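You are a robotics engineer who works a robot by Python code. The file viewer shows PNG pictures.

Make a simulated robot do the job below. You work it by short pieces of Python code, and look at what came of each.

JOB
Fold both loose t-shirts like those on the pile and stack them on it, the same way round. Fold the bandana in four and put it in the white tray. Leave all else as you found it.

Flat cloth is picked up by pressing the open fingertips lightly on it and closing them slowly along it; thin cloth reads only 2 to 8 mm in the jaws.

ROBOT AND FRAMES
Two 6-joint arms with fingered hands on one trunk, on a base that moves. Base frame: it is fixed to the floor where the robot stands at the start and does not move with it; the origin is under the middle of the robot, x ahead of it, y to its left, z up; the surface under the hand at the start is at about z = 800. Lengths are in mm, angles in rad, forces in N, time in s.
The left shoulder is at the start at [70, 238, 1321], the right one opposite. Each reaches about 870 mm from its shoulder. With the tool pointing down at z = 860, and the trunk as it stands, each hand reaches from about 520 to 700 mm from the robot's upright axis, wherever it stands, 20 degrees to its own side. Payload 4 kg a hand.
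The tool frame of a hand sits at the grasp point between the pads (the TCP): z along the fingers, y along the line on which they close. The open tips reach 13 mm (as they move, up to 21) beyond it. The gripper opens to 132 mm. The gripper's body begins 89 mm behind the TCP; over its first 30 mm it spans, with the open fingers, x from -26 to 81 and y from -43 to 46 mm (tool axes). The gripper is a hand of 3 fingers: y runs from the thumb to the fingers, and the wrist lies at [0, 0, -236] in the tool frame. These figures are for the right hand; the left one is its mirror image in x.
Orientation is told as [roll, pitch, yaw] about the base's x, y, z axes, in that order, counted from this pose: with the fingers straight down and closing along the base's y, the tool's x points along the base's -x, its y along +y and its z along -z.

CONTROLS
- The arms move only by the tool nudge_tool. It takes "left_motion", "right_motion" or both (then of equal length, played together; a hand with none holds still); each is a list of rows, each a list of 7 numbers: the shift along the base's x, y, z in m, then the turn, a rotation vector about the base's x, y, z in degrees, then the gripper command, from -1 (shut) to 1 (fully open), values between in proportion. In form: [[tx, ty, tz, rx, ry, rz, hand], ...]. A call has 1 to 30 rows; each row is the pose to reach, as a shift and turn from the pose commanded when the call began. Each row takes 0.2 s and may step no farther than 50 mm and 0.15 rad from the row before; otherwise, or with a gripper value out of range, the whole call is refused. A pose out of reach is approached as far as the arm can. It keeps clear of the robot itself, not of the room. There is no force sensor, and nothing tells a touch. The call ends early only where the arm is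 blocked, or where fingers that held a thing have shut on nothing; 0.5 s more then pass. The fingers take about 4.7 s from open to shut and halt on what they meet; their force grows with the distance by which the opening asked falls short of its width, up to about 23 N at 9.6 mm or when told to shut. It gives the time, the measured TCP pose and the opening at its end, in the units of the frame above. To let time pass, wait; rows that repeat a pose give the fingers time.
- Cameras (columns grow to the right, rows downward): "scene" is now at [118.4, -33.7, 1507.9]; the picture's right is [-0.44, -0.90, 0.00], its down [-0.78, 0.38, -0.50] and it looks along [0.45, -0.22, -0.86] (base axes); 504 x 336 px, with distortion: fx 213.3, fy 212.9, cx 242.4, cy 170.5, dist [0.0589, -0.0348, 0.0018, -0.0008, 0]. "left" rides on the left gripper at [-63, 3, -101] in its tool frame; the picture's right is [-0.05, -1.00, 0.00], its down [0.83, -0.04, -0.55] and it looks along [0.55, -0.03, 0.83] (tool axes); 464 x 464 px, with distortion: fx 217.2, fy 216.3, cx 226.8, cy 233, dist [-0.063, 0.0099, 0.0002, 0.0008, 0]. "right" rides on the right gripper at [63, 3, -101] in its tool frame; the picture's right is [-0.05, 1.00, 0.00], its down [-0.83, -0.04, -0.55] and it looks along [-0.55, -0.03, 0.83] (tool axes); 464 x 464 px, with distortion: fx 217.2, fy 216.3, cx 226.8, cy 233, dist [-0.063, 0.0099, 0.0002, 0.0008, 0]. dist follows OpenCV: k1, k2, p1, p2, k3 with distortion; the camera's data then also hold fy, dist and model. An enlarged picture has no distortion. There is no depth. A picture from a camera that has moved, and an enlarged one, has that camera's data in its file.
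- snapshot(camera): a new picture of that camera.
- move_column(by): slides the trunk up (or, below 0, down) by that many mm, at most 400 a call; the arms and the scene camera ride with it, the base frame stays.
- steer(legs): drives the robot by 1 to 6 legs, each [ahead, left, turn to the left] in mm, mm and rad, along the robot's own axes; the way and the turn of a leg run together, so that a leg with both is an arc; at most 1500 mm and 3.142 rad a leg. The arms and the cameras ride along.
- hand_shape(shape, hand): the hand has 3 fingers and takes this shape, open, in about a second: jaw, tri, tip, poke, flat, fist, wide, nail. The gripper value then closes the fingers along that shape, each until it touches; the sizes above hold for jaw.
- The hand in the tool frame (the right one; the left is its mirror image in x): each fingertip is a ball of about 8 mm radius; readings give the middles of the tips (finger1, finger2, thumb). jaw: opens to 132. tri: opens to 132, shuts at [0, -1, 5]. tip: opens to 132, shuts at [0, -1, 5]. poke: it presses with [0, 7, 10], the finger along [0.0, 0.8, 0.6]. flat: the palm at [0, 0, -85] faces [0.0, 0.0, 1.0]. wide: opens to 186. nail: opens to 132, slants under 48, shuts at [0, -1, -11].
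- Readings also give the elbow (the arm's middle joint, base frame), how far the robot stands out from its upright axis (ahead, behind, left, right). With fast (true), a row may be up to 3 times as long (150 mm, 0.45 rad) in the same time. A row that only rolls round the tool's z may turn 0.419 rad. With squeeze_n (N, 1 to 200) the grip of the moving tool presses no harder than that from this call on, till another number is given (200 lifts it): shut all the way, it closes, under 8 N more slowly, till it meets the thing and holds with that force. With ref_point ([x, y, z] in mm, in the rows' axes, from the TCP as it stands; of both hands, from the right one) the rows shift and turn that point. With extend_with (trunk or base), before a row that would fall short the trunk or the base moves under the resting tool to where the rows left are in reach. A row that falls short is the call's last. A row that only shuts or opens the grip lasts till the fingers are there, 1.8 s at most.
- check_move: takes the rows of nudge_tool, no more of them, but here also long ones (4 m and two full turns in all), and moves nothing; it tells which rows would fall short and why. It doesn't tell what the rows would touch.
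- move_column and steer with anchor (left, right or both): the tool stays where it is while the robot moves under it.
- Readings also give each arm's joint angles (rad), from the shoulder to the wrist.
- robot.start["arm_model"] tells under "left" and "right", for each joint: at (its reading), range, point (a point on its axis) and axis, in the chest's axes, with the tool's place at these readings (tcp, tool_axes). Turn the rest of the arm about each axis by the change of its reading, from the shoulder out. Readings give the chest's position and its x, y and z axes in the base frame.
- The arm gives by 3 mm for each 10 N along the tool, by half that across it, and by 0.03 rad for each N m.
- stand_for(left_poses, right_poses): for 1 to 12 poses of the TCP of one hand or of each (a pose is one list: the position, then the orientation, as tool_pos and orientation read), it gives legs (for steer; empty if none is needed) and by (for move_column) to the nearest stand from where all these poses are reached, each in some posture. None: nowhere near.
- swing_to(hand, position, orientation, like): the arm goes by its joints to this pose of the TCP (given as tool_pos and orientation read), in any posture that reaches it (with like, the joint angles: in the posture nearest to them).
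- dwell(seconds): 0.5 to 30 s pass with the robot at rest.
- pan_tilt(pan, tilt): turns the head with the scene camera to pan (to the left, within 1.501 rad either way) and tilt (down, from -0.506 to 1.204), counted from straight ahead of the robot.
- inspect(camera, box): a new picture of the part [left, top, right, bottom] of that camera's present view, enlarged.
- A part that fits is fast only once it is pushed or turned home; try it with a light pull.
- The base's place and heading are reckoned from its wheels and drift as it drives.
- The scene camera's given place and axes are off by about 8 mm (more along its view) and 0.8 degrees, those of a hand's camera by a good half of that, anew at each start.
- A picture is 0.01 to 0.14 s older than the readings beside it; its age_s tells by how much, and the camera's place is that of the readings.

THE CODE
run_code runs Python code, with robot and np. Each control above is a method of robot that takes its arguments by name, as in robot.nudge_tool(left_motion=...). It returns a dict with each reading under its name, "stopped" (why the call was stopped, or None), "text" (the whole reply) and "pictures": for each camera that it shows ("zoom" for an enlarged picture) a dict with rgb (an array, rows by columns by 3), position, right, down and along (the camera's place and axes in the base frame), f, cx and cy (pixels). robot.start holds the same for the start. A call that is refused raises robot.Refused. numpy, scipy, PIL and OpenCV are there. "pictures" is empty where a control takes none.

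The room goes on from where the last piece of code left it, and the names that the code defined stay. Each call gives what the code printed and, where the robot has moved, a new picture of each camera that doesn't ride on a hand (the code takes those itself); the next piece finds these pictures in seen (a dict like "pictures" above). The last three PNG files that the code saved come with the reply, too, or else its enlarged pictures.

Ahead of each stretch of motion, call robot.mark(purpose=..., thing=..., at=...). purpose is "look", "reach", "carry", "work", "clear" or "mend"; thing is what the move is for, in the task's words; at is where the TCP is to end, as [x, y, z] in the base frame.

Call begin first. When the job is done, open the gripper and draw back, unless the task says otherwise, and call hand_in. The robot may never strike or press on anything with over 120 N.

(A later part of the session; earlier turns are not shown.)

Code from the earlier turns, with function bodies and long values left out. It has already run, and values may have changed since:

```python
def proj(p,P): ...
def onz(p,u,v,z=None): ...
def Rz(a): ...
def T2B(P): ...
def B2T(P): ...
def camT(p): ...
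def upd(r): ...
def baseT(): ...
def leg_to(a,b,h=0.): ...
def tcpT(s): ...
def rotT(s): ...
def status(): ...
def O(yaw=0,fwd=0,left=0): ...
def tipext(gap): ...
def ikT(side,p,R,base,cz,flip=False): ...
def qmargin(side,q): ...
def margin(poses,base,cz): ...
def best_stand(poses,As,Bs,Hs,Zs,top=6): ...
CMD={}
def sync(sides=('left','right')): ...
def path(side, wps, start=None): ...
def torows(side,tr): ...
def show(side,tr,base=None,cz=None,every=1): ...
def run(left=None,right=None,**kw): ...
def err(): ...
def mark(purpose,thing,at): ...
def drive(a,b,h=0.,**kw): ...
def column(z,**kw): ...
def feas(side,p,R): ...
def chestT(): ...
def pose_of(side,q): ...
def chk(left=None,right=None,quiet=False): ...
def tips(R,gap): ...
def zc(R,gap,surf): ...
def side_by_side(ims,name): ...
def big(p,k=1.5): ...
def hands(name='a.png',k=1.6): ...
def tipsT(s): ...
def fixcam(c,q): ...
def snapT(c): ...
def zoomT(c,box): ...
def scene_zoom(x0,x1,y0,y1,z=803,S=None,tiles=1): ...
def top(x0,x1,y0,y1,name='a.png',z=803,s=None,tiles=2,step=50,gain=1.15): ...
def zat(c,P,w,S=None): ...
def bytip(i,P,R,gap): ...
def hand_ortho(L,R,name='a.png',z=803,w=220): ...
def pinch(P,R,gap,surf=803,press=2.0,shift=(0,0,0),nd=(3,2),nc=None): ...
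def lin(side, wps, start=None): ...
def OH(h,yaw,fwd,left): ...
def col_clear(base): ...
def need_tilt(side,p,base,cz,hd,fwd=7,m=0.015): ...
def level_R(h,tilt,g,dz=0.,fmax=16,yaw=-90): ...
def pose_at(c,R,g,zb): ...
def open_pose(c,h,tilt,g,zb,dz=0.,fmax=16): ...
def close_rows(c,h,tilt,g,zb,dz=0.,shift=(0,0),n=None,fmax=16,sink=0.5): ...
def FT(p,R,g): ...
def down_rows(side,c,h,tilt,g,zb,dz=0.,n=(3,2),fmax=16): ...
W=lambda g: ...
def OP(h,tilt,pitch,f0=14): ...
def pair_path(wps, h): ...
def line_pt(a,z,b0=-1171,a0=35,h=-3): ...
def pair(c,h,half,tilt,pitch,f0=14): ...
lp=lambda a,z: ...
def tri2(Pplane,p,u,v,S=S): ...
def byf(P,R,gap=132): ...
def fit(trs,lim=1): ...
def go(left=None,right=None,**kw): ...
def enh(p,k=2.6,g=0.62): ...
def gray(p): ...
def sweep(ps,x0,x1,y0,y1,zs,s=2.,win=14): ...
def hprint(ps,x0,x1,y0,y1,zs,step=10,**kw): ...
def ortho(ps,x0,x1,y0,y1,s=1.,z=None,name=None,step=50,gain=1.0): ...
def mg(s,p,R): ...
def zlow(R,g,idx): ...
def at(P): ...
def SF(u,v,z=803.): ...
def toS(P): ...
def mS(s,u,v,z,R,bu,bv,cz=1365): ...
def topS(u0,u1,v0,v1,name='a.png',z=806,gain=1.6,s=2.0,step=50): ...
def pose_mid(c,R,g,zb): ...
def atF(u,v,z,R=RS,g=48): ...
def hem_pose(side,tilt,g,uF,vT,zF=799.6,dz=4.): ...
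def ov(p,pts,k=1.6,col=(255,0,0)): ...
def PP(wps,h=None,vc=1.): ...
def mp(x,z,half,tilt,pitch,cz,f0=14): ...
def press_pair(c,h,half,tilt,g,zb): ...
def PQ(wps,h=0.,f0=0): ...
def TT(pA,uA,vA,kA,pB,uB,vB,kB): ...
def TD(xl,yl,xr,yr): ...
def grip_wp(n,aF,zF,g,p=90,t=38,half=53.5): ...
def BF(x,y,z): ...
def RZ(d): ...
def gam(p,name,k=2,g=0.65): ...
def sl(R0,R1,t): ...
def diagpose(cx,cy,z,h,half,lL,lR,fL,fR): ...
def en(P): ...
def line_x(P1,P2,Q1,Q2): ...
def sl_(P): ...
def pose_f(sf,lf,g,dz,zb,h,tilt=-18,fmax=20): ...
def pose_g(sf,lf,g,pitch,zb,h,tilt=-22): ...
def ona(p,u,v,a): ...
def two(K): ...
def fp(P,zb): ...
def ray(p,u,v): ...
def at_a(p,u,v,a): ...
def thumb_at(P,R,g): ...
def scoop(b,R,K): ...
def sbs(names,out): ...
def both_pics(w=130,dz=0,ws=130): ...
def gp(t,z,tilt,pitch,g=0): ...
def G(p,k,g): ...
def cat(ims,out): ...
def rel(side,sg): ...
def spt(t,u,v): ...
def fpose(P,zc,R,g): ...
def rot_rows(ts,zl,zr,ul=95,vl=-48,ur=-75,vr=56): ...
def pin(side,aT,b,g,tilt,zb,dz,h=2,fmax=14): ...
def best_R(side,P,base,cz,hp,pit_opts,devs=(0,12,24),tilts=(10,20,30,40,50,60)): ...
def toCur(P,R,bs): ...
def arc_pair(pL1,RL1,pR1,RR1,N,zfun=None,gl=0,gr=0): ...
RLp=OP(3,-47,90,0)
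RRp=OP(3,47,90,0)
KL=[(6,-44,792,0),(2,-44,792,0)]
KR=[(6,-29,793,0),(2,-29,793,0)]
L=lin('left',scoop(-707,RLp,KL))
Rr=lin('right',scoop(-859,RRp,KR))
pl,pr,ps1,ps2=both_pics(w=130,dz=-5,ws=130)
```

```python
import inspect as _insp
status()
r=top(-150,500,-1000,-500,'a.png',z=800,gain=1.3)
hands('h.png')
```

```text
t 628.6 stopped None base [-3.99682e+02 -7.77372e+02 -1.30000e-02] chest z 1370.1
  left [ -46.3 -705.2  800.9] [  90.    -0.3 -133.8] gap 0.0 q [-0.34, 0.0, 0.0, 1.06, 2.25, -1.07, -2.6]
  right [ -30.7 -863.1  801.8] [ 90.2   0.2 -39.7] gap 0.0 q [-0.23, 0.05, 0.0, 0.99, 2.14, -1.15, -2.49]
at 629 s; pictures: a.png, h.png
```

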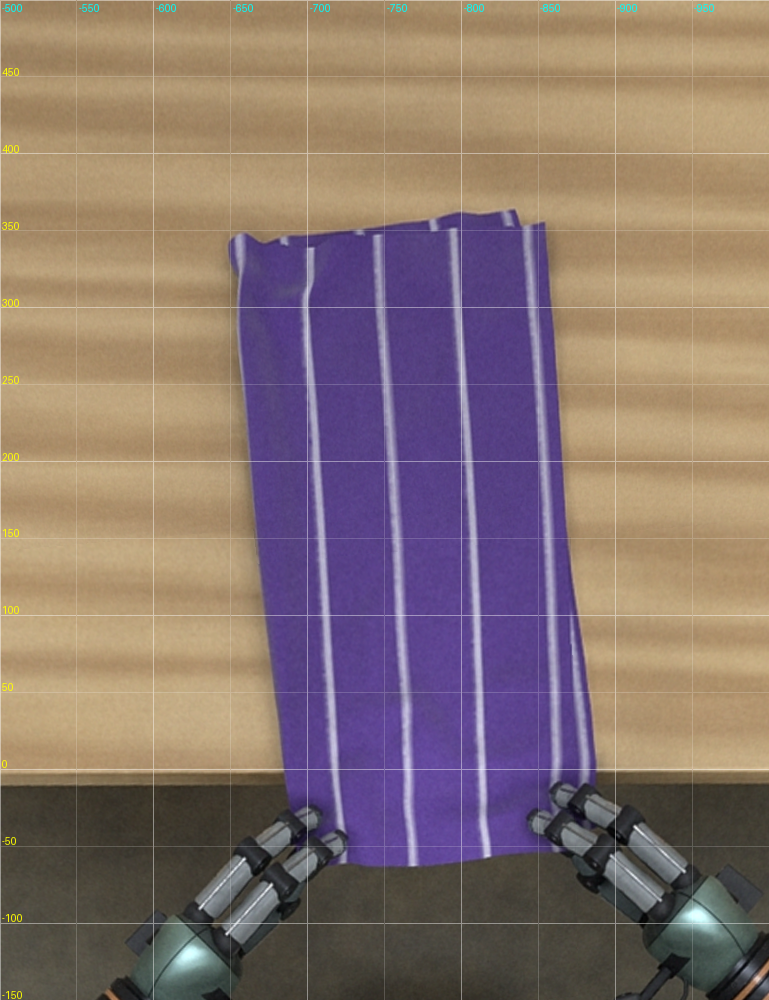

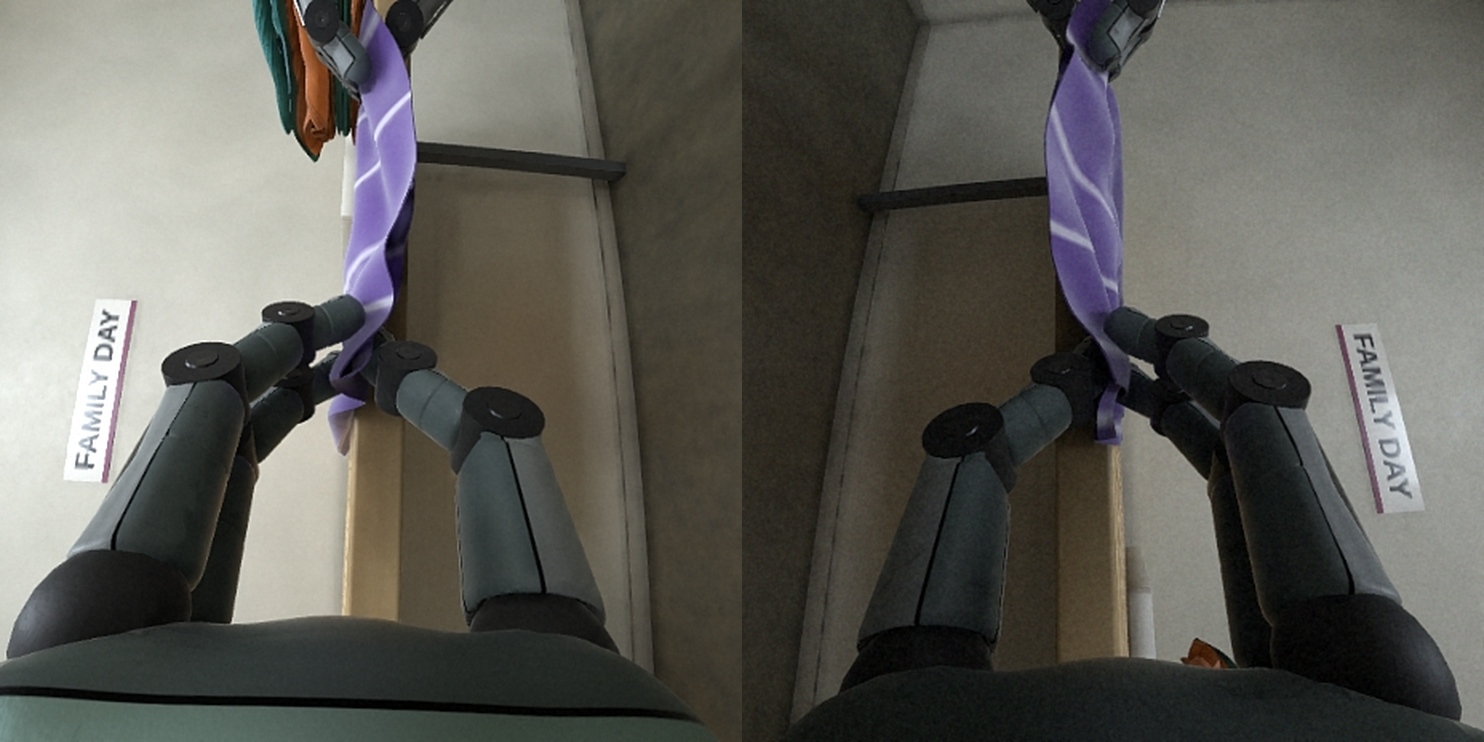

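```python
np.set_printoptions(precision=2,suppress=True)
print(OP(0,47,90,0)); print(OP(0,47,0,0)); print(OP(0,47,45,0))
print(CMD['left'][0],CMD['right'][0], len(CMD['left']))
for z in (880,940,1000,1040,1080):
    for a in (-110,-80,-50,-20):
        row=[]
        for tilt,pitch in ((45,75),(52,75),(45,60),(52,60),(45,45),(52,45),(58,45),(58,30)):
            try: m=mp(a+400,z,79,tilt,pitch,1370,0)
            except Exception as e: m=str(e)
            row.append(m)
        print(z,a,row)
```

```text
[[-0.73  0.    0.68]
 [ 0.68  0.    0.73]
 [-0.    1.   -0.  ]]
[[-0.    1.    0.  ]
 [ 0.68  0.    0.73]
 [ 0.73  0.   -0.68]]
[[-0.52  0.71  0.48]
 [ 0.68  0.    0.73]
 [ 0.52  0.71 -0.48]]
[ -46.88 -704.22  801.  ] [ -31.57 -862.06  802.  ] 2
880 -110 [0.2, 0.26, 0.2, 0.27, 0.21, 0.29, 0.33, 0.34]
880 -80 [0.2, 0.26, 0.2, 0.27, 0.21, 0.28, 0.32, 0.33]
880 -50 [0.2, 0.25, 0.2, 0.27, 0.2, 0.27, 0.31, 0.32]
880 -20 [0.19, 0.25, 0.2, 0.26, 0.2, 0.27, 0.31, 0.31]
940 -110 [0.21, 0.29, 0.22, 0.25, 0.16, 0.21, 0.25, 0.23]
940 -80 [0.21, 0.29, 0.21, 0.28, 0.18, 0.23, 0.28, 0.27]
940 -50 [0.2, 0.28, 0.21, 0.3, 0.21, 0.26, 0.31, 0.3]
940 -20 [0.2, 0.27, 0.21, 0.29, 0.21, 0.3, 0.35, 0.35]
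1000 -110 [0.17, 0.19, 0.09, 0.13, 0.04, 0.09, 0.13, 0.12]
1000 -80 [0.18, 0.21, 0.11, 0.15, 0.07, 0.11, 0.16, 0.15]
1000 -50 [0.2, 0.24, 0.14, 0.18, 0.1, 0.15, 0.19, 0.19]
1000 -20 [0.21, 0.26, 0.17, 0.21, 0.14, 0.19, 0.23, 0.24]
1040 -110 [0.08, 0.11, 0.01, 0.05, -0.03, 0.01, 0.05, 0.05]
1040 -80 [0.1, 0.13, 0.03, 0.07, -0.0, 0.04, 0.09, 0.09]
1040 -50 [0.12, 0.15, 0.06, 0.1, 0.03, 0.08, 0.12, 0.13]
1040 -20 [0.15, 0.19, 0.09, 0.14, 0.07, 0.12, 0.17, 0.18]
1080 -110 [0.0, 0.03, -0.07, -0.03, -0.1, -0.06, -0.02, -0.02]
1080 -80 [0.02, 0.05, -0.04, -0.0, -0.07, -0.02, 0.02, 0.03]
1080 -50 [0.05, 0.08, -0.01, 0.03, -0.03, 0.02, 0.06, 0.07]
1080 -20 [0.08, 0.11, 0.03, 0.07, 0.01, 0.06, 0.11, 0.12]
at 629 s; pictures: none, as the robot has not moved
```

```python
L=path('left',[(6,np.array([-52,-703,880.]),OP(2,-49,78,0),0),(9,np.array([-75,-701,995.]),OP(0,-52,60,0),0)])
R=path('right',[(6,np.array([-43,-860.5,880.]),OP(2,49,78,0),0),(9,np.array([-75,-858,995.]),OP(0,52,60,0),0)])
print(len(L),len(R))
for l,r in zip(L,R): print(l[0],r[0],round(float(np.linalg.norm(l[0]-r[0])),1),l[2],r[2])
show('left',L,every=0); show('right',R,every=0)
chk(L,R)
```

```text
15 15
[ -47.2  -704.02  814.3 ] [ -32.94 -861.81  815.08] 158.4 0.0 0.0
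[ -47.81 -703.82  827.55] [ -34.56 -861.55  828.13] 158.3 0.0 0.0
[ -48.64 -703.62  840.75] [ -36.4  -861.29  841.15] 158.1 0.0 0.0
[ -49.65 -703.42  853.9 ] [ -38.43 -861.03  854.13] 158.0 0.0 0.0
[ -50.78 -703.21  866.98] [ -40.64 -860.77  867.09] 157.9 0.0 0.0
[ -52. -703.  880.] [ -43.  -860.5  880. ] 157.8 0.0 0.0
[ -53.41 -702.79  892.96] [ -45.57 -860.23  892.88] 157.6 0.0 0.0
[ -55.16 -702.57  905.88] [ -48.41 -859.96  905.74] 157.5 0.0 0.0
[ -57.23 -702.35  918.76] [ -51.51 -859.69  918.58] 157.4 0.0 0.0
[ -59.59 -702.13  931.59] [ -54.86 -859.41  931.39] 157.3 0.0 0.0
[ -62.22 -701.91  944.38] [ -58.44 -859.13  944.17] 157.3 0.0 0.0
[ -65.09 -701.69  957.11] [ -62.26 -858.85  956.92] 157.2 0.0 0.0
[ -68.2  -701.46  969.8 ] [ -66.3  -858.57  969.65] 157.1 0.0 0.0
[ -71.51 -701.23  982.43] [ -70.55 -858.29  982.34] 157.1 0.0 0.0
[ -75. -701.  995.] [ -75. -858.  995.] 157.0 0.0 0.0
left min margin 0.161 at 14 of 15
right min margin 0.167 at 14 of 15
every row is in reach
at 629 s; pictures: scene
```

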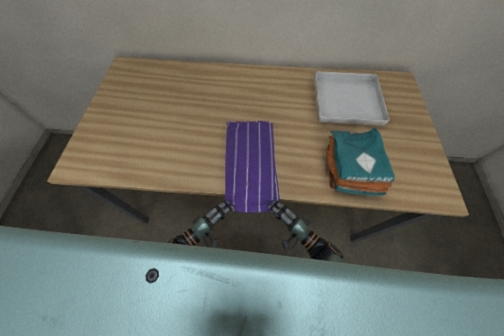

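```python
mark('work','bandana',[-75,-780,995])
r=go(left=L,right=R)
status()
r=top(-150,400,-1000,-550,'a.png',z=800,gain=1.3)
hands('h.png')
```

```text
t 632.5 stopped None base [-399.78 -777.39   -0.01] chest z 1370.1
  left [ -75.  -702.1  995.6] [  70.6  -22.9 -137.9] gap 0.0 q [-0.74, 0.2, 0.0, 2.25, 1.35, -0.86, -0.95]
  right [ -74.7 -858.2  995.3] [ 70.5  23.2 -41.9] gap 0.0 q [-0.7, 0.17, 0.0, 2.24, 1.33, -0.91, -0.95]
at 633 s; pictures: scene, a.png, h.png
```

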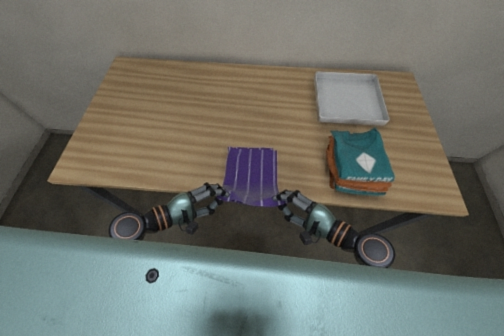

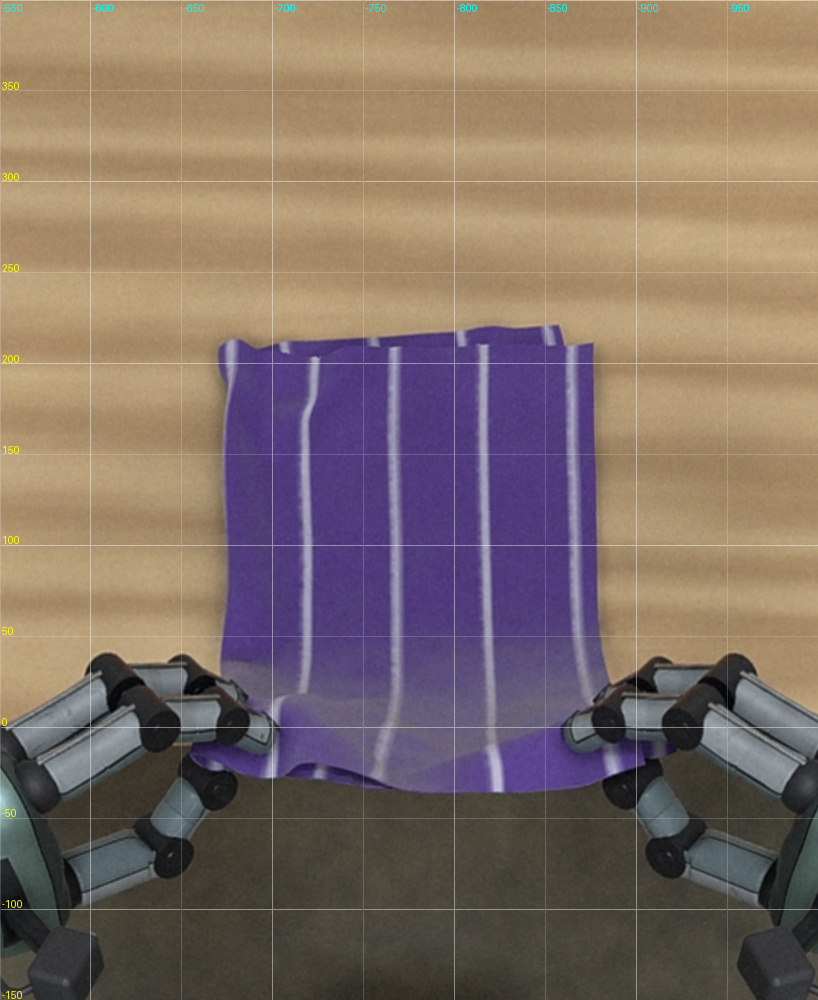

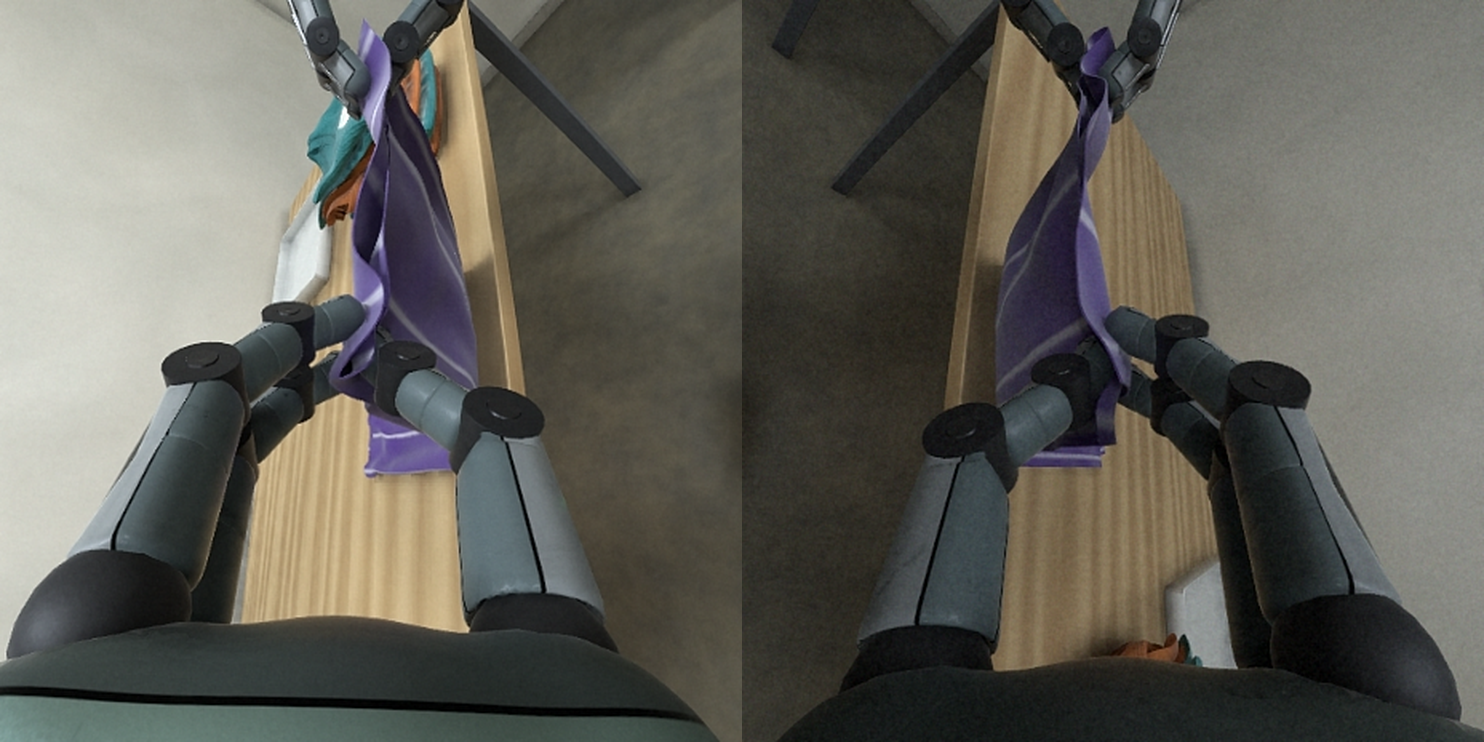

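```python
L=lin('left',[(5,np.array([-125,-696,998.]),OP(0,-53,68,0),0)])
R=lin('right',[(5,np.array([-125,-853,998.]),OP(0,53,68,0),0)])
show('left',L,every=0); show('right',R,every=0)
ok=chk(L,R)
print(ok if not isinstance(ok,dict) else ok.get('text')[:200])
```

```text
left min margin 0.157 at 2 of 5
right min margin 0.160 at 3 of 5
every row is in reach
True
at 633 s; pictures: scene
```

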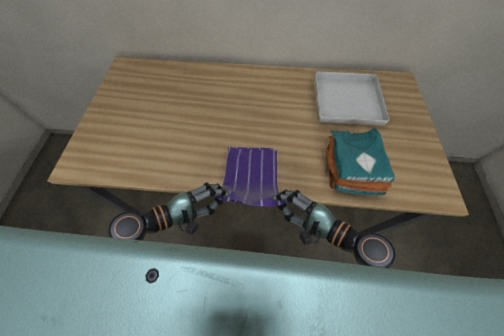

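```python
mark('work','bandana',[-125,-775,998])
r=go(left=L,right=R)
status()
r=top(-150,300,-1000,-550,'a.png',z=800,gain=1.3)
hands('h.png')
```

```text
t 634.4 stopped None base [-399.78 -777.39   -0.01] chest z 1370.1
  left [-125.1 -697.1  998.1] [  76.1  -17.3 -140.5] gap 0.0 q [-0.92, 0.24, 0.0, 2.26, 1.64, -0.76, -1.37]
  right [-125.2 -854.4  998.3] [ 76.3  17.6 -39. ] gap 0.0 q [-0.88, 0.17, 0.0, 2.25, 1.56, -0.85, -1.34]
at 634 s; pictures: scene, a.png, h.png
```

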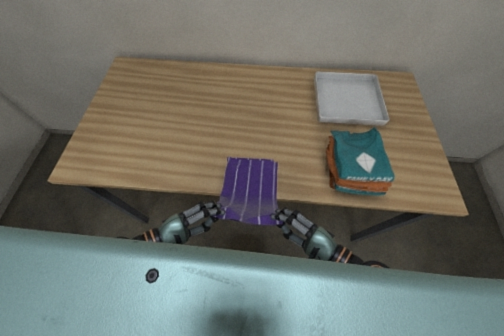

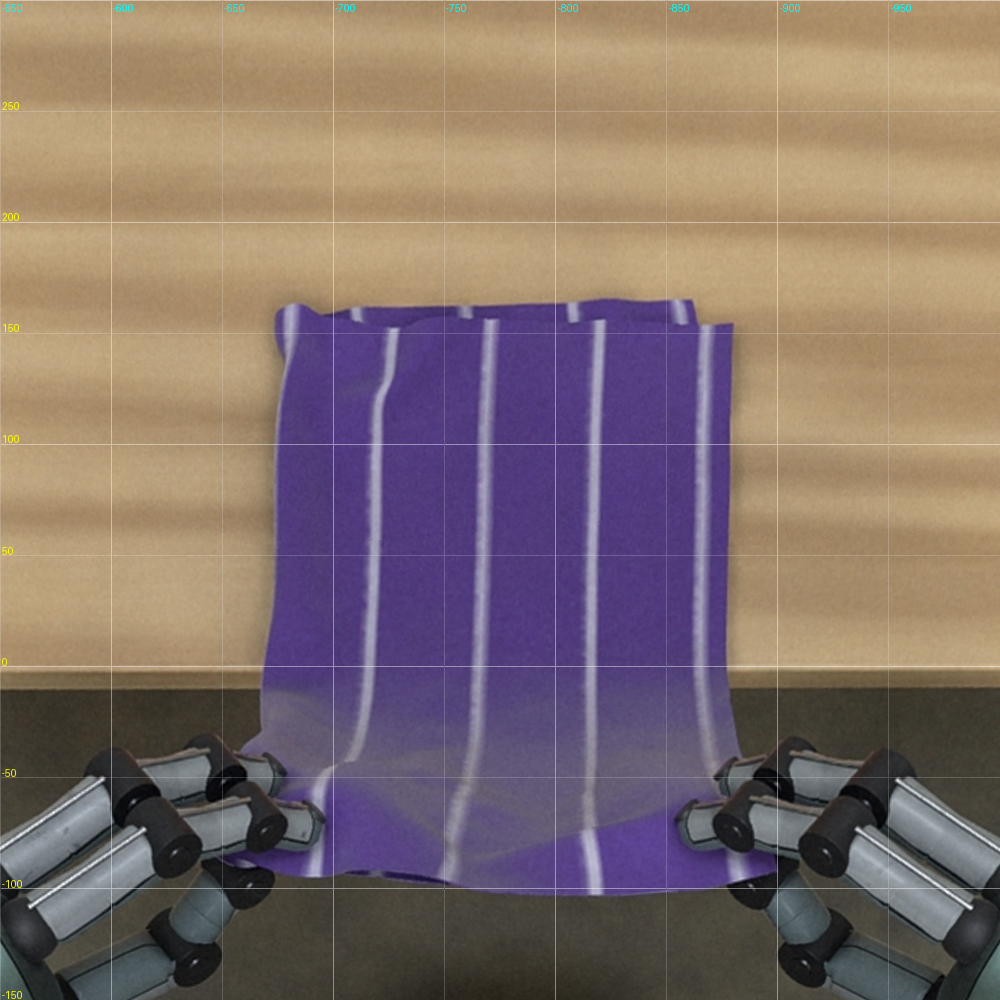

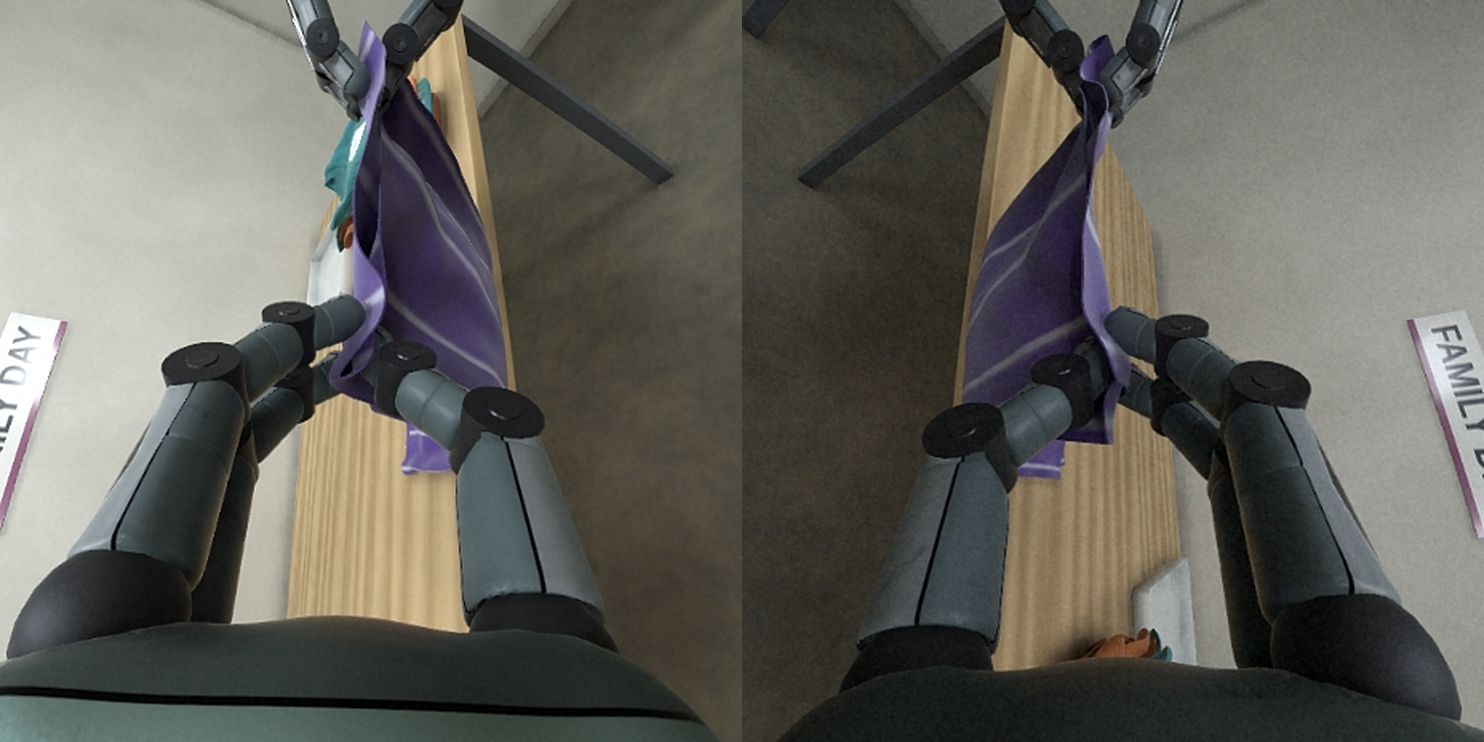

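```python
W=[(5,-55,990,52,51,-693),(5,12,962,48,36,-691),(5,66,914,43,23,-690),(6,106,852,38,12,-690)]
L=path('left',[(n,np.array([a,b,z],float),OP(0,-t,p,0),0) for n,a,z,t,p,b in W])
R=path('right',[(n,np.array([a,b-157,z],float),OP(0,t,p,0),0) for n,a,z,t,p,b in W])
for l,r in zip(L,R): print(l[0],r[0])
show('left',L,every=0); show('right',R,every=0)
ok=chk(L,R)
```

```text
[-110.76 -695.32  997.57] [-110.76 -852.32  997.57]
[ -96.64 -694.67  996.38] [ -96.64 -851.67  996.38]
[ -82.64 -694.07  994.61] [ -82.64 -851.07  994.61]
[ -68.76 -693.51  992.42] [ -68.76 -850.51  992.42]
[ -55. -693.  990.] [ -55. -850.  990.]
[ -41.18 -692.53  986.63] [ -41.18 -849.53  986.63]
[ -27.3  -692.08  981.75] [ -27.3  -849.08  981.75]
[ -13.62 -691.67  975.75] [ -13.62 -848.67  975.75]
[  -0.43 -691.3   969.04] [  -0.43 -848.3   969.04]
[  12. -691.  962.] [  12. -848.  962.]
[  23.94 -690.73  954.07] [  23.94 -847.73  954.07]
[  35.63 -690.46  944.78] [  35.63 -847.46  944.78]
[  46.75 -690.22  934.66] [  46.75 -847.22  934.66]
[  56.98 -690.06  924.22] [  56.98 -847.06  924.22]
[  66. -690.  914.] [  66. -847.  914.]
[  74.12 -690.    903.99] [  74.12 -847.    903.99]
[  81.79 -690.    893.86] [  81.79 -847.    893.86]
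[  88.92 -690.    883.59] [  88.92 -847.    883.59]
[  95.4 -690.   873.2] [  95.4 -847.   873.2]
[ 101.13 -690.    862.67] [ 101.13 -847.    862.67]
[ 106. -690.  852.] [ 106. -847.  852.]
left min margin 0.150 at 1 of 21
right min margin 0.097 at 20 of 21
every row is in reach
at 634 s; pictures: scene
```

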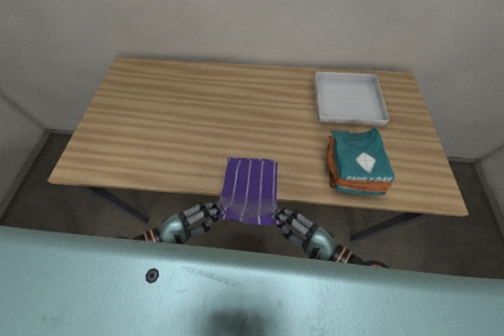

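```python
mark('work','bandana',[106,-768,852])
r=go(left=L,right=R)
status()
r=top(-120,260,-970,-590,'a.png',z=805,gain=1.3)
hands('h.png')
```

```text
t 639.3 stopped None base [-399.68 -777.37   -0.01] chest z 1370.1
  left [ 106.8 -691.3  852.2] [ 15.  -37.1 -99.1] gap 0.0 q [0.14, 0.0, 0.0, 1.46, 0.68, -1.42, -0.1]
  right [ 106.6 -847.2  852.2] [ 14.9  37.2 -81.2] gap 0.0 q [0.16, -0.08, 0.0, 1.43, 0.6, -1.42, -0.12]
at 639 s; pictures: scene, a.png, h.png
```

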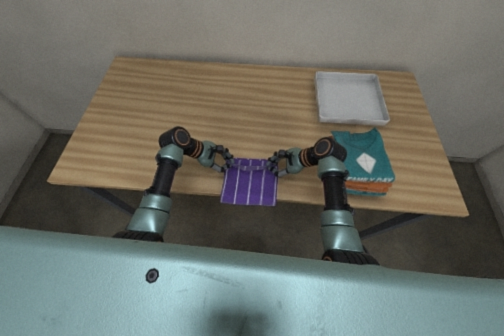

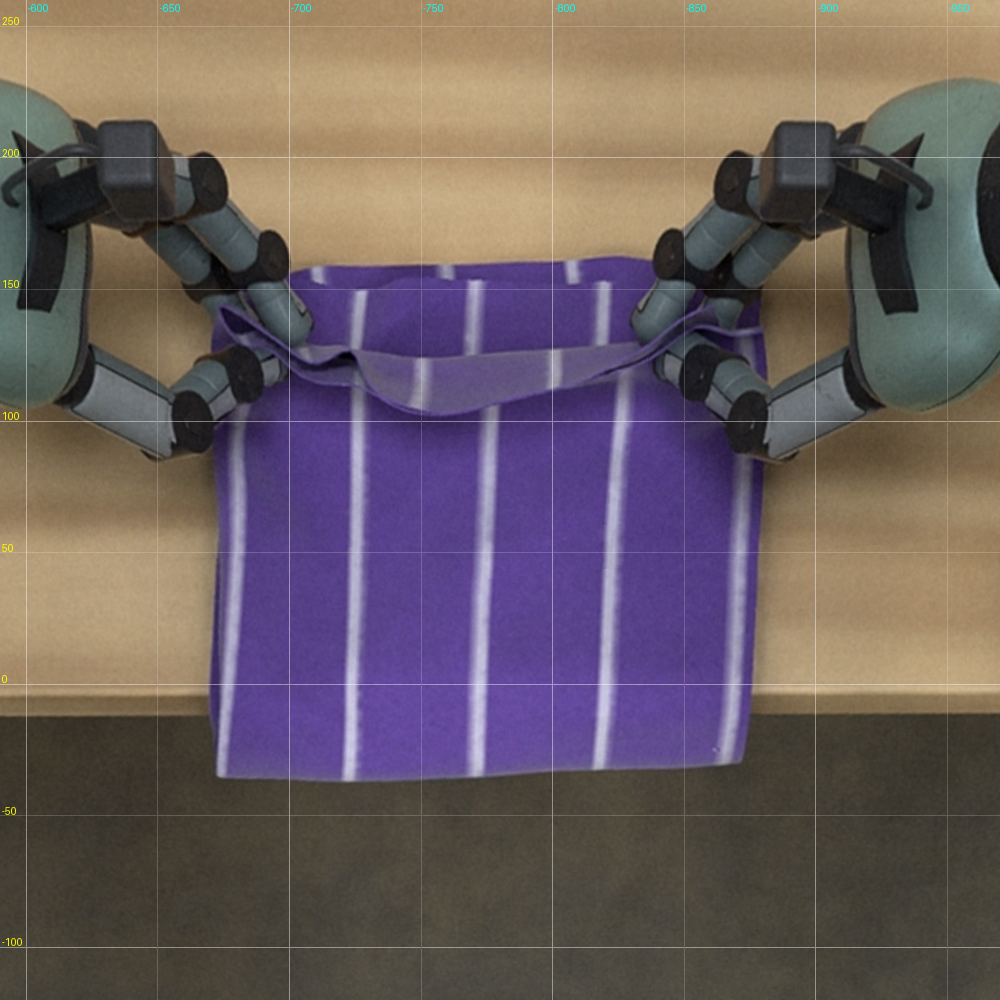

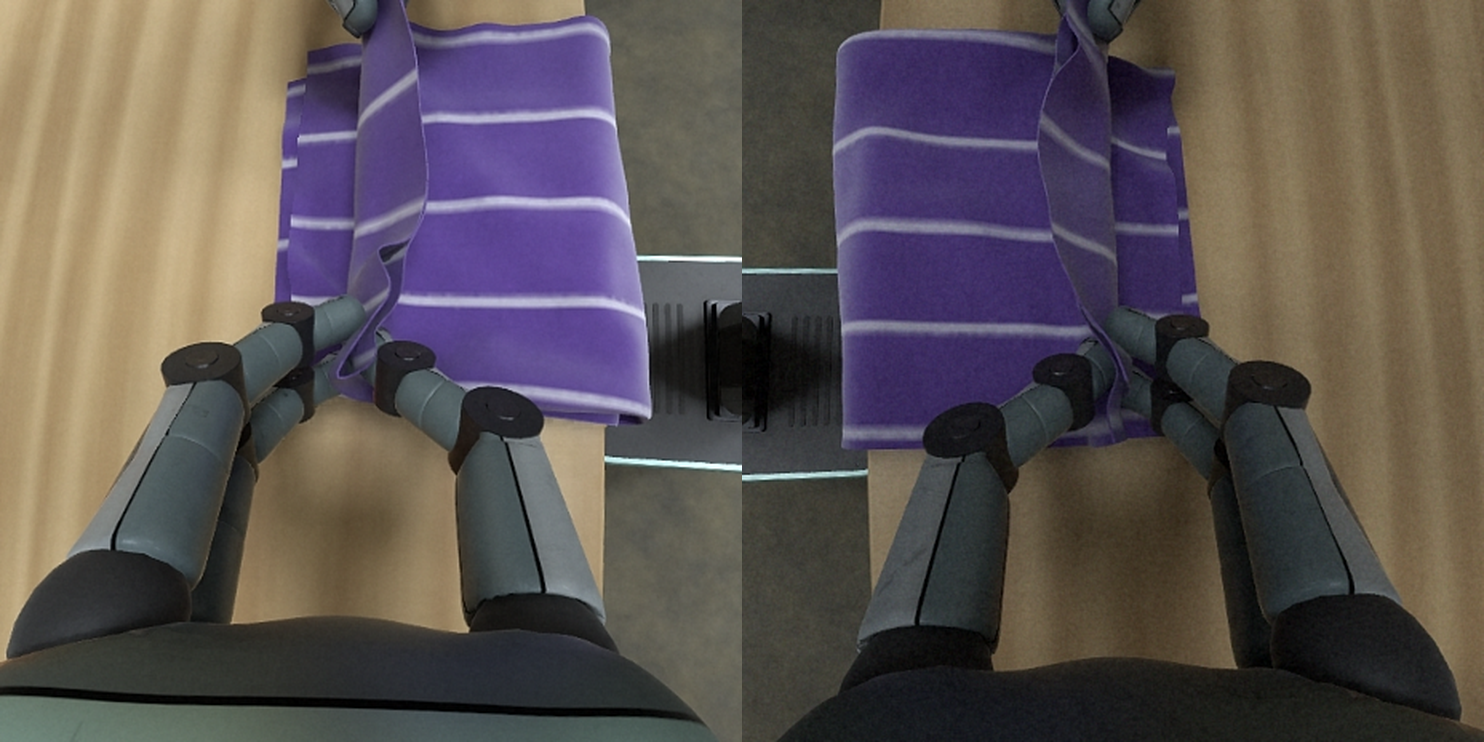

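```python
import cv2
from scipy.ndimage import map_coordinates
pl=robot.inspect(camera='left',box=[160,0,430,270])['pictures']['zoom']
pr=robot.inspect(camera='right',box=[30,0,300,290])['pictures']['zoom']
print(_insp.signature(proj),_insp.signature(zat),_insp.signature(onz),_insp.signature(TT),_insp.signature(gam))
print(pl['rgb'].shape,pr['rgb'].shape)
print(proj(pl,np.array([0,-773,810.])),proj(pr,np.array([0,-773,810.])))
gam(pl,'a.png',k=1); gam(pr,'b.png',k=1)
```

```text
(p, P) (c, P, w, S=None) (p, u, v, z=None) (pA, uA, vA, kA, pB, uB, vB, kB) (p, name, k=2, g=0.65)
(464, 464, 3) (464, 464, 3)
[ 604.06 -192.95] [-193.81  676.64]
at 639 s; pictures: a.png, b.png
```

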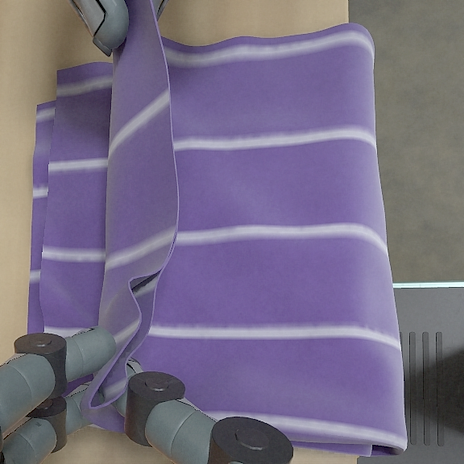

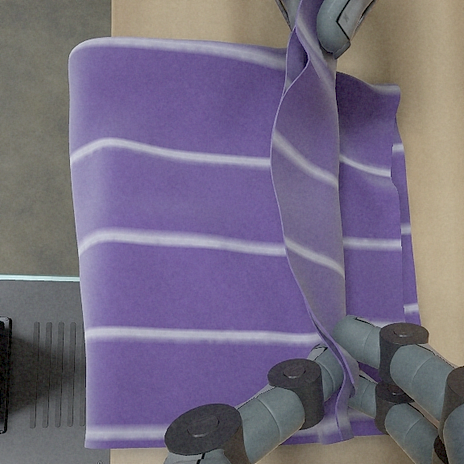

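```python
print(pl['position'],pl.keys())
try: print(onz(pl,300,230,810))
except Exception as e: print('onz',e)
print(tcpT('left'))
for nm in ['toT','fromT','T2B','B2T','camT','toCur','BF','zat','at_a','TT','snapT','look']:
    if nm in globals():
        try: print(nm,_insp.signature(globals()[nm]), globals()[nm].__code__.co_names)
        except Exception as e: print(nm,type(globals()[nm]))
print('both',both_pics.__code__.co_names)
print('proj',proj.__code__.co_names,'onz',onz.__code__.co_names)
```

```text
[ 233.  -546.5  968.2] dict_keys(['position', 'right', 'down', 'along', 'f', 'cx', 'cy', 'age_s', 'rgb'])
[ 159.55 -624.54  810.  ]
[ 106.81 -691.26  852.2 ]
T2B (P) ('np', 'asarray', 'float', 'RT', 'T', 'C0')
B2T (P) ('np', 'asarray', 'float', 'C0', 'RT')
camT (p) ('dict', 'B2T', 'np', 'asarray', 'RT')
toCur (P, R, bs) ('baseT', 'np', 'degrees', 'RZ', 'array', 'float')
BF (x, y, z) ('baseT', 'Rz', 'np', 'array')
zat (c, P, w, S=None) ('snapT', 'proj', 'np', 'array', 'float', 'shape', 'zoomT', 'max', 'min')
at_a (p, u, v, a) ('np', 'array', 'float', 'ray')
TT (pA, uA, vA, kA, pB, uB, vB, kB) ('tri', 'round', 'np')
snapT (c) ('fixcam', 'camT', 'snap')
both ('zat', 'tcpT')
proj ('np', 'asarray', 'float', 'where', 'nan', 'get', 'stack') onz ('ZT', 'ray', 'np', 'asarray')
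at 639 s; pictures: none, as the robot has not moved
```

```python
pl=zat('left',[50,-775,812],150); pr=zat('right',[50,-775,812],150)
def white(p,P):
    uv=proj(p,P)
    im=p['rgb'].astype(float)
    g=im[...,1]
    return map_coordinates(g,[uv[...,1],uv[...,0]],order=1,mode='nearest')
def stripe_b(p,a,z,b0,hw=22):
    bs=np.arange(b0-hw,b0+hw,0.5)
    P=np.stack([np.full_like(bs,a),bs,np.full_like(bs,z)],-1)
    v=white(p,P); v=v-np.median(v); m=v.max()
    if m<15: return np.nan
    w=np.clip(v-0.5*m,0,None)
    return float((w*bs).sum()/w.sum())
def prof(pl,pr,b0,As,z0=815):
    out=[]
    for a in As:
        z=z0;b=b0
        for it in range(5):
            l0,r0=stripe_b(pl,a,z,b),stripe_b(pr,a,z,b)
            l1,r1=stripe_b(pl,a,z+2,b),stripe_b(pr,a,z+2,b)
            d0,d1=l0-r0,l1-r1
            if not np.isfinite(d0+d1) or abs(d1-d0)<1e-3: z=np.nan;break
            z=z-np.clip(d0*2/(d1-d0),-8,8); b=(l0+r0)/2
        out.append((a,round(b,1),round(z,1)))
    return out
for b0 in (-725,-773,-822):
    print(b0,prof(pl,pr,b0,[-38,-34,-30,-25,-20,-10,0,10,20,40,60,75,85,95]))
print('bottom',prof(pl,pr,-770,[135,145,150],805))
gam(pl,'a.png',k=1); gam(pr,'b.png',k=1)
```

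```text
-725 [(-38, -725, nan), (-34, -725, nan), (-30, -725, nan), (-25, -725, nan), (-20, -725, nan), (-10, -725, nan), (0, -724.0, np.float64(801.5)), (10, -724.3, np.float64(803.4)), (20, -724.5, np.float64(801.9)), (40, -725.0, np.float64(799.5)), (60, -725.1, np.float64(799.5)), (75, -725.3, np.float64(799.8)), (85, -722.7, np.float64(812.9)), (95, -724.5, np.float64(807.6))]
-773 [(-38, -773, nan), (-34, -773, nan), (-30, -773, nan), (-25, -773, nan), (-20, -773, nan), (-10, -773, nan), (0, -772.4, np.float64(801.0)), (10, -772.7, np.float64(803.0)), (20, -772.9, np.float64(802.3)), (40, -773.7, np.float64(803.0)), (60, -774.2, np.float64(802.0)), (75, -774.9, np.float64(799.5)), (85, -775.8, np.float64(800.6)), (95, -771.7, np.float64(797.4))]
-822 [(-38, -822, nan), (-34, -822, nan), (-30, -822, nan), (-25, -822, nan), (-20, -822, nan), (-10, -822, nan), (0, -822, nan), (10, -820.3, np.float64(802.0)), (20, -820.7, np.float64(801.2)), (40, -821.5, np.float64(800.4)), (60, -822.0, np.float64(800.4)), (75, -822.8, np.float64(801.8)), (85, -823.3, np.float64(801.5)), (95, -828.1, np.float64(819.8))]
bottom [(135, -768.4, np.float64(798.3)), (145, -768.5, np.float64(799.2)), (150, -768.5, np.float64(799.7))]
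at 639 s; pictures: a.png, b.png
```

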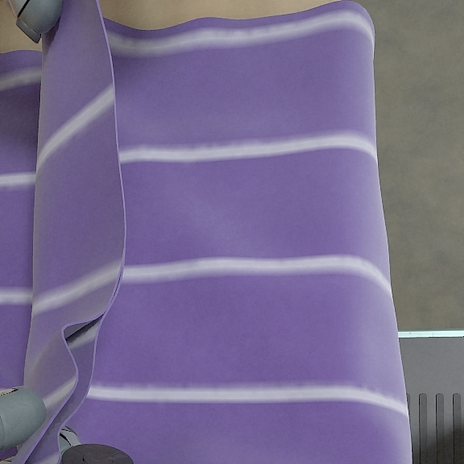

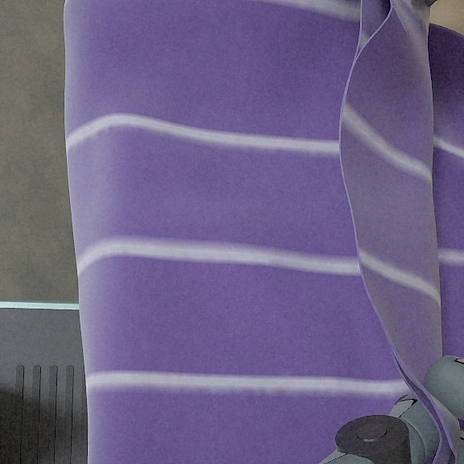

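```python
print('end -800',TT(pl,113,91,1,pr,362,259,1))
print('end -750',TT(pl,123,271,1,pr,345,112,1))
print('sil -800',TT(pl,38,160,1,pr,438,300,1))
print('sil -750',TT(pl,33,305,1,pr,432,177,1))
print('mid -800',TT(pl,75,123,1,pr,400,278,1))
print('mid -750',TT(pl,78,286,1,pr,388,152,1))
print(tipsT('left'));print(tipsT('right'))
ps=zat('scene',[-20,-775,790],130)
print(ps['position'])
gam(ps,'a.png',k=2)
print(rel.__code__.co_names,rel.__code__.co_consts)
```

```text
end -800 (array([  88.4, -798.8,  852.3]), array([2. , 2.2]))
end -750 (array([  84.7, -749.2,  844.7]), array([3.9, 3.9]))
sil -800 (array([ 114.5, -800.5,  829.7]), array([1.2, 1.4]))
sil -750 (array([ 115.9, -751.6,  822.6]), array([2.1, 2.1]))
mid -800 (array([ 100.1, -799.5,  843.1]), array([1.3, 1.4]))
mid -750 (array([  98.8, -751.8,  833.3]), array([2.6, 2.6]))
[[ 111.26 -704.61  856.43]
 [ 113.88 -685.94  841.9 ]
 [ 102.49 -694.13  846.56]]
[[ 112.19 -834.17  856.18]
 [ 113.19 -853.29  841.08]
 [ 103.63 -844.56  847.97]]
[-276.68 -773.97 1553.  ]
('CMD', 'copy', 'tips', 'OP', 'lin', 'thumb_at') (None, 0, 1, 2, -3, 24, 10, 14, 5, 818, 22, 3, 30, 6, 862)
at 639 s; pictures: a.png
```

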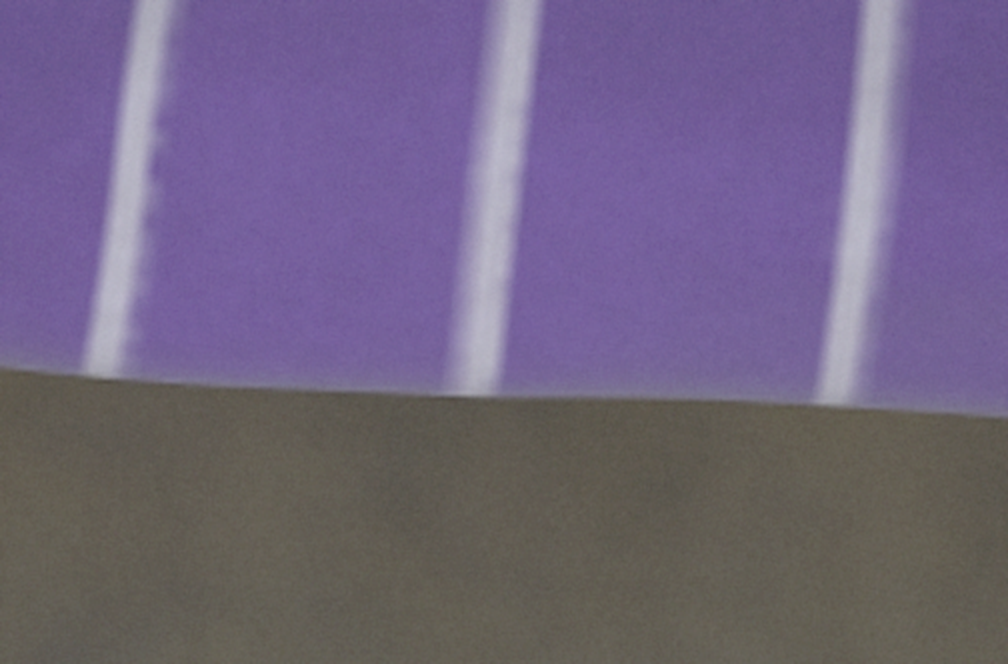

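```python
for a,z in ((122,822),(126,818)):
    print(a,z,[(t,p,mp(a+400,z,79,t,p,1370,0)) for t in (34,38,42) for p in (-4,2,8)])
W=[(4,72,895,42,16,-690),(3,44,920,44,20,-690),(3,38,904,44,18,-690),(4,68,877,42,14,-690),(4,94,850,39,11,-690)]
L=path('left',[(n,np.array([a,b+0.5,z],float),OP(0,-t,p,0),0) for n,a,z,t,p,b in W])
R=path('right',[(n,np.array([a,b-158,z],float),OP(0,t,p,0),0) for n,a,z,t,p,b in W])
for l,r in zip(L,R): print(l[0],r[0])
show('left',L,every=0); show('right',R,every=0)
ok=chk(L,R)
```

```text
122 822 [(34, -4, 0.12), (34, 2, 0.11), (34, 8, 0.11), (38, -4, 0.14), (38, 2, 0.14), (38, 8, 0.14), (42, -4, 0.17), (42, 2, 0.17), (42, 8, 0.17)]
126 818 [(34, -4, 0.12), (34, 2, 0.12), (34, 8, 0.11), (38, -4, 0.14), (38, 2, 0.14), (38, 8, 0.14), (42, -4, 0.17), (42, 2, 0.17), (42, 8, 0.17)]
[  97.85 -689.81  863.79] [  97.85 -847.38  863.79]
[  89.45 -689.65  874.9 ] [  89.45 -847.7   874.9 ]
[  80.82 -689.54  885.31] [  80.82 -847.92  885.31]
[  72.  -689.5  895. ] [  72. -848.  895.]
[  61.51 -689.5   905.63] [  61.51 -848.    905.63]
[  50.74 -689.5   915.59] [  50.74 -848.    915.59]
[  44.  -689.5  920. ] [  44. -848.  920.]
[  40.98 -689.5   917.17] [  40.98 -848.    917.17]
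[  38.82 -689.5   910.78] [  38.82 -848.    910.78]
[  38.  -689.5  904. ] [  38. -848.  904.]
[  41.38 -689.5   897.71] [  41.38 -848.    897.71]
[  49.52 -689.5   890.91] [  49.52 -848.    890.91]
[  59.4 -689.5  883.9] [  59.4 -848.   883.9]
[  68.  -689.5  877. ] [  68. -848.  877.]
[  74.85 -689.5   870.25] [  74.85 -848.    870.25]
[  81.48 -689.5   863.5 ] [  81.48 -848.    863.5 ]
[  87.87 -689.5   856.75] [  87.87 -848.    856.75]
[  94.  -689.5  850. ] [  94. -848.  850.]
left min margin 0.181 at 0 of 18
right min margin 0.103 at 0 of 18
every row is in reach
at 639 s; pictures: scene
```

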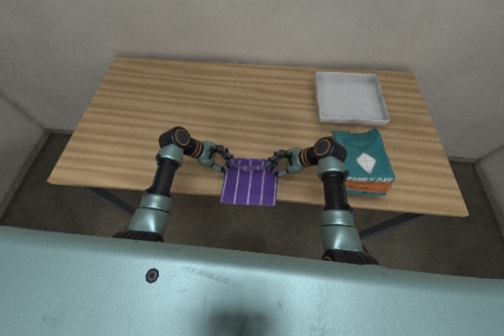

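```python
print([(t,p,mp(122+400,822,79,t,p,1370,0)) for t in (36,40) for p in (-25,-18,-12)])
W=[(4,72,895,42,14,-690),(3,44,920,44,15,-690),(3,38,904,44,12,-690),(4,68,877,42,6,-690),(4,94,850,40,0,-690)]
L=path('left',[(n,np.array([a,b+0.5,z],float),OP(0,-t,p,0),0) for n,a,z,t,p,b in W])
R=path('right',[(n,np.array([a,b-158,z],float),OP(0,t,p,0),0) for n,a,z,t,p,b in W])
show('left',L,every=0); show('right',R,every=0)
if chk(L,R):
    mark('work','bandana',[94,-769,850])
    r=go(left=L,right=R)
    status()
    r=top(-120,260,-970,-590,'a.png',z=805,gain=1.3)
    pl=zat('left',[60,-775,812],160); pr=zat('right',[60,-775,812],160)
    gam(pl,'b.png',k=2); gam(pr,'c.png',k=2)
```

```text
[(36, -25, -1.0), (36, -18, 0.08), (36, -12, 0.13), (40, -25, -1.0), (40, -18, 0.04), (40, -12, 0.16)]
left min margin 0.181 at 0 of 18
right min margin 0.103 at 0 of 18
every row is in reach
t 643.4 stopped None base [-399.68 -777.37   -0.01] chest z 1370.1
  left [  94.6 -690.8  850.1] [  0.1 -40.  -90.1] gap 0.0 q [0.23, 0.02, 0.0, 1.34, 0.72, -1.56, -0.0]
  right [  94.7 -848.6  849.8] [  0.2  40.1 -89.7] gap 0.0 q [0.25, -0.05, 0.0, 1.3, 0.65, -1.56, -0.02]
at 643 s; pictures: scene, a.png, b.png, c.png
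```

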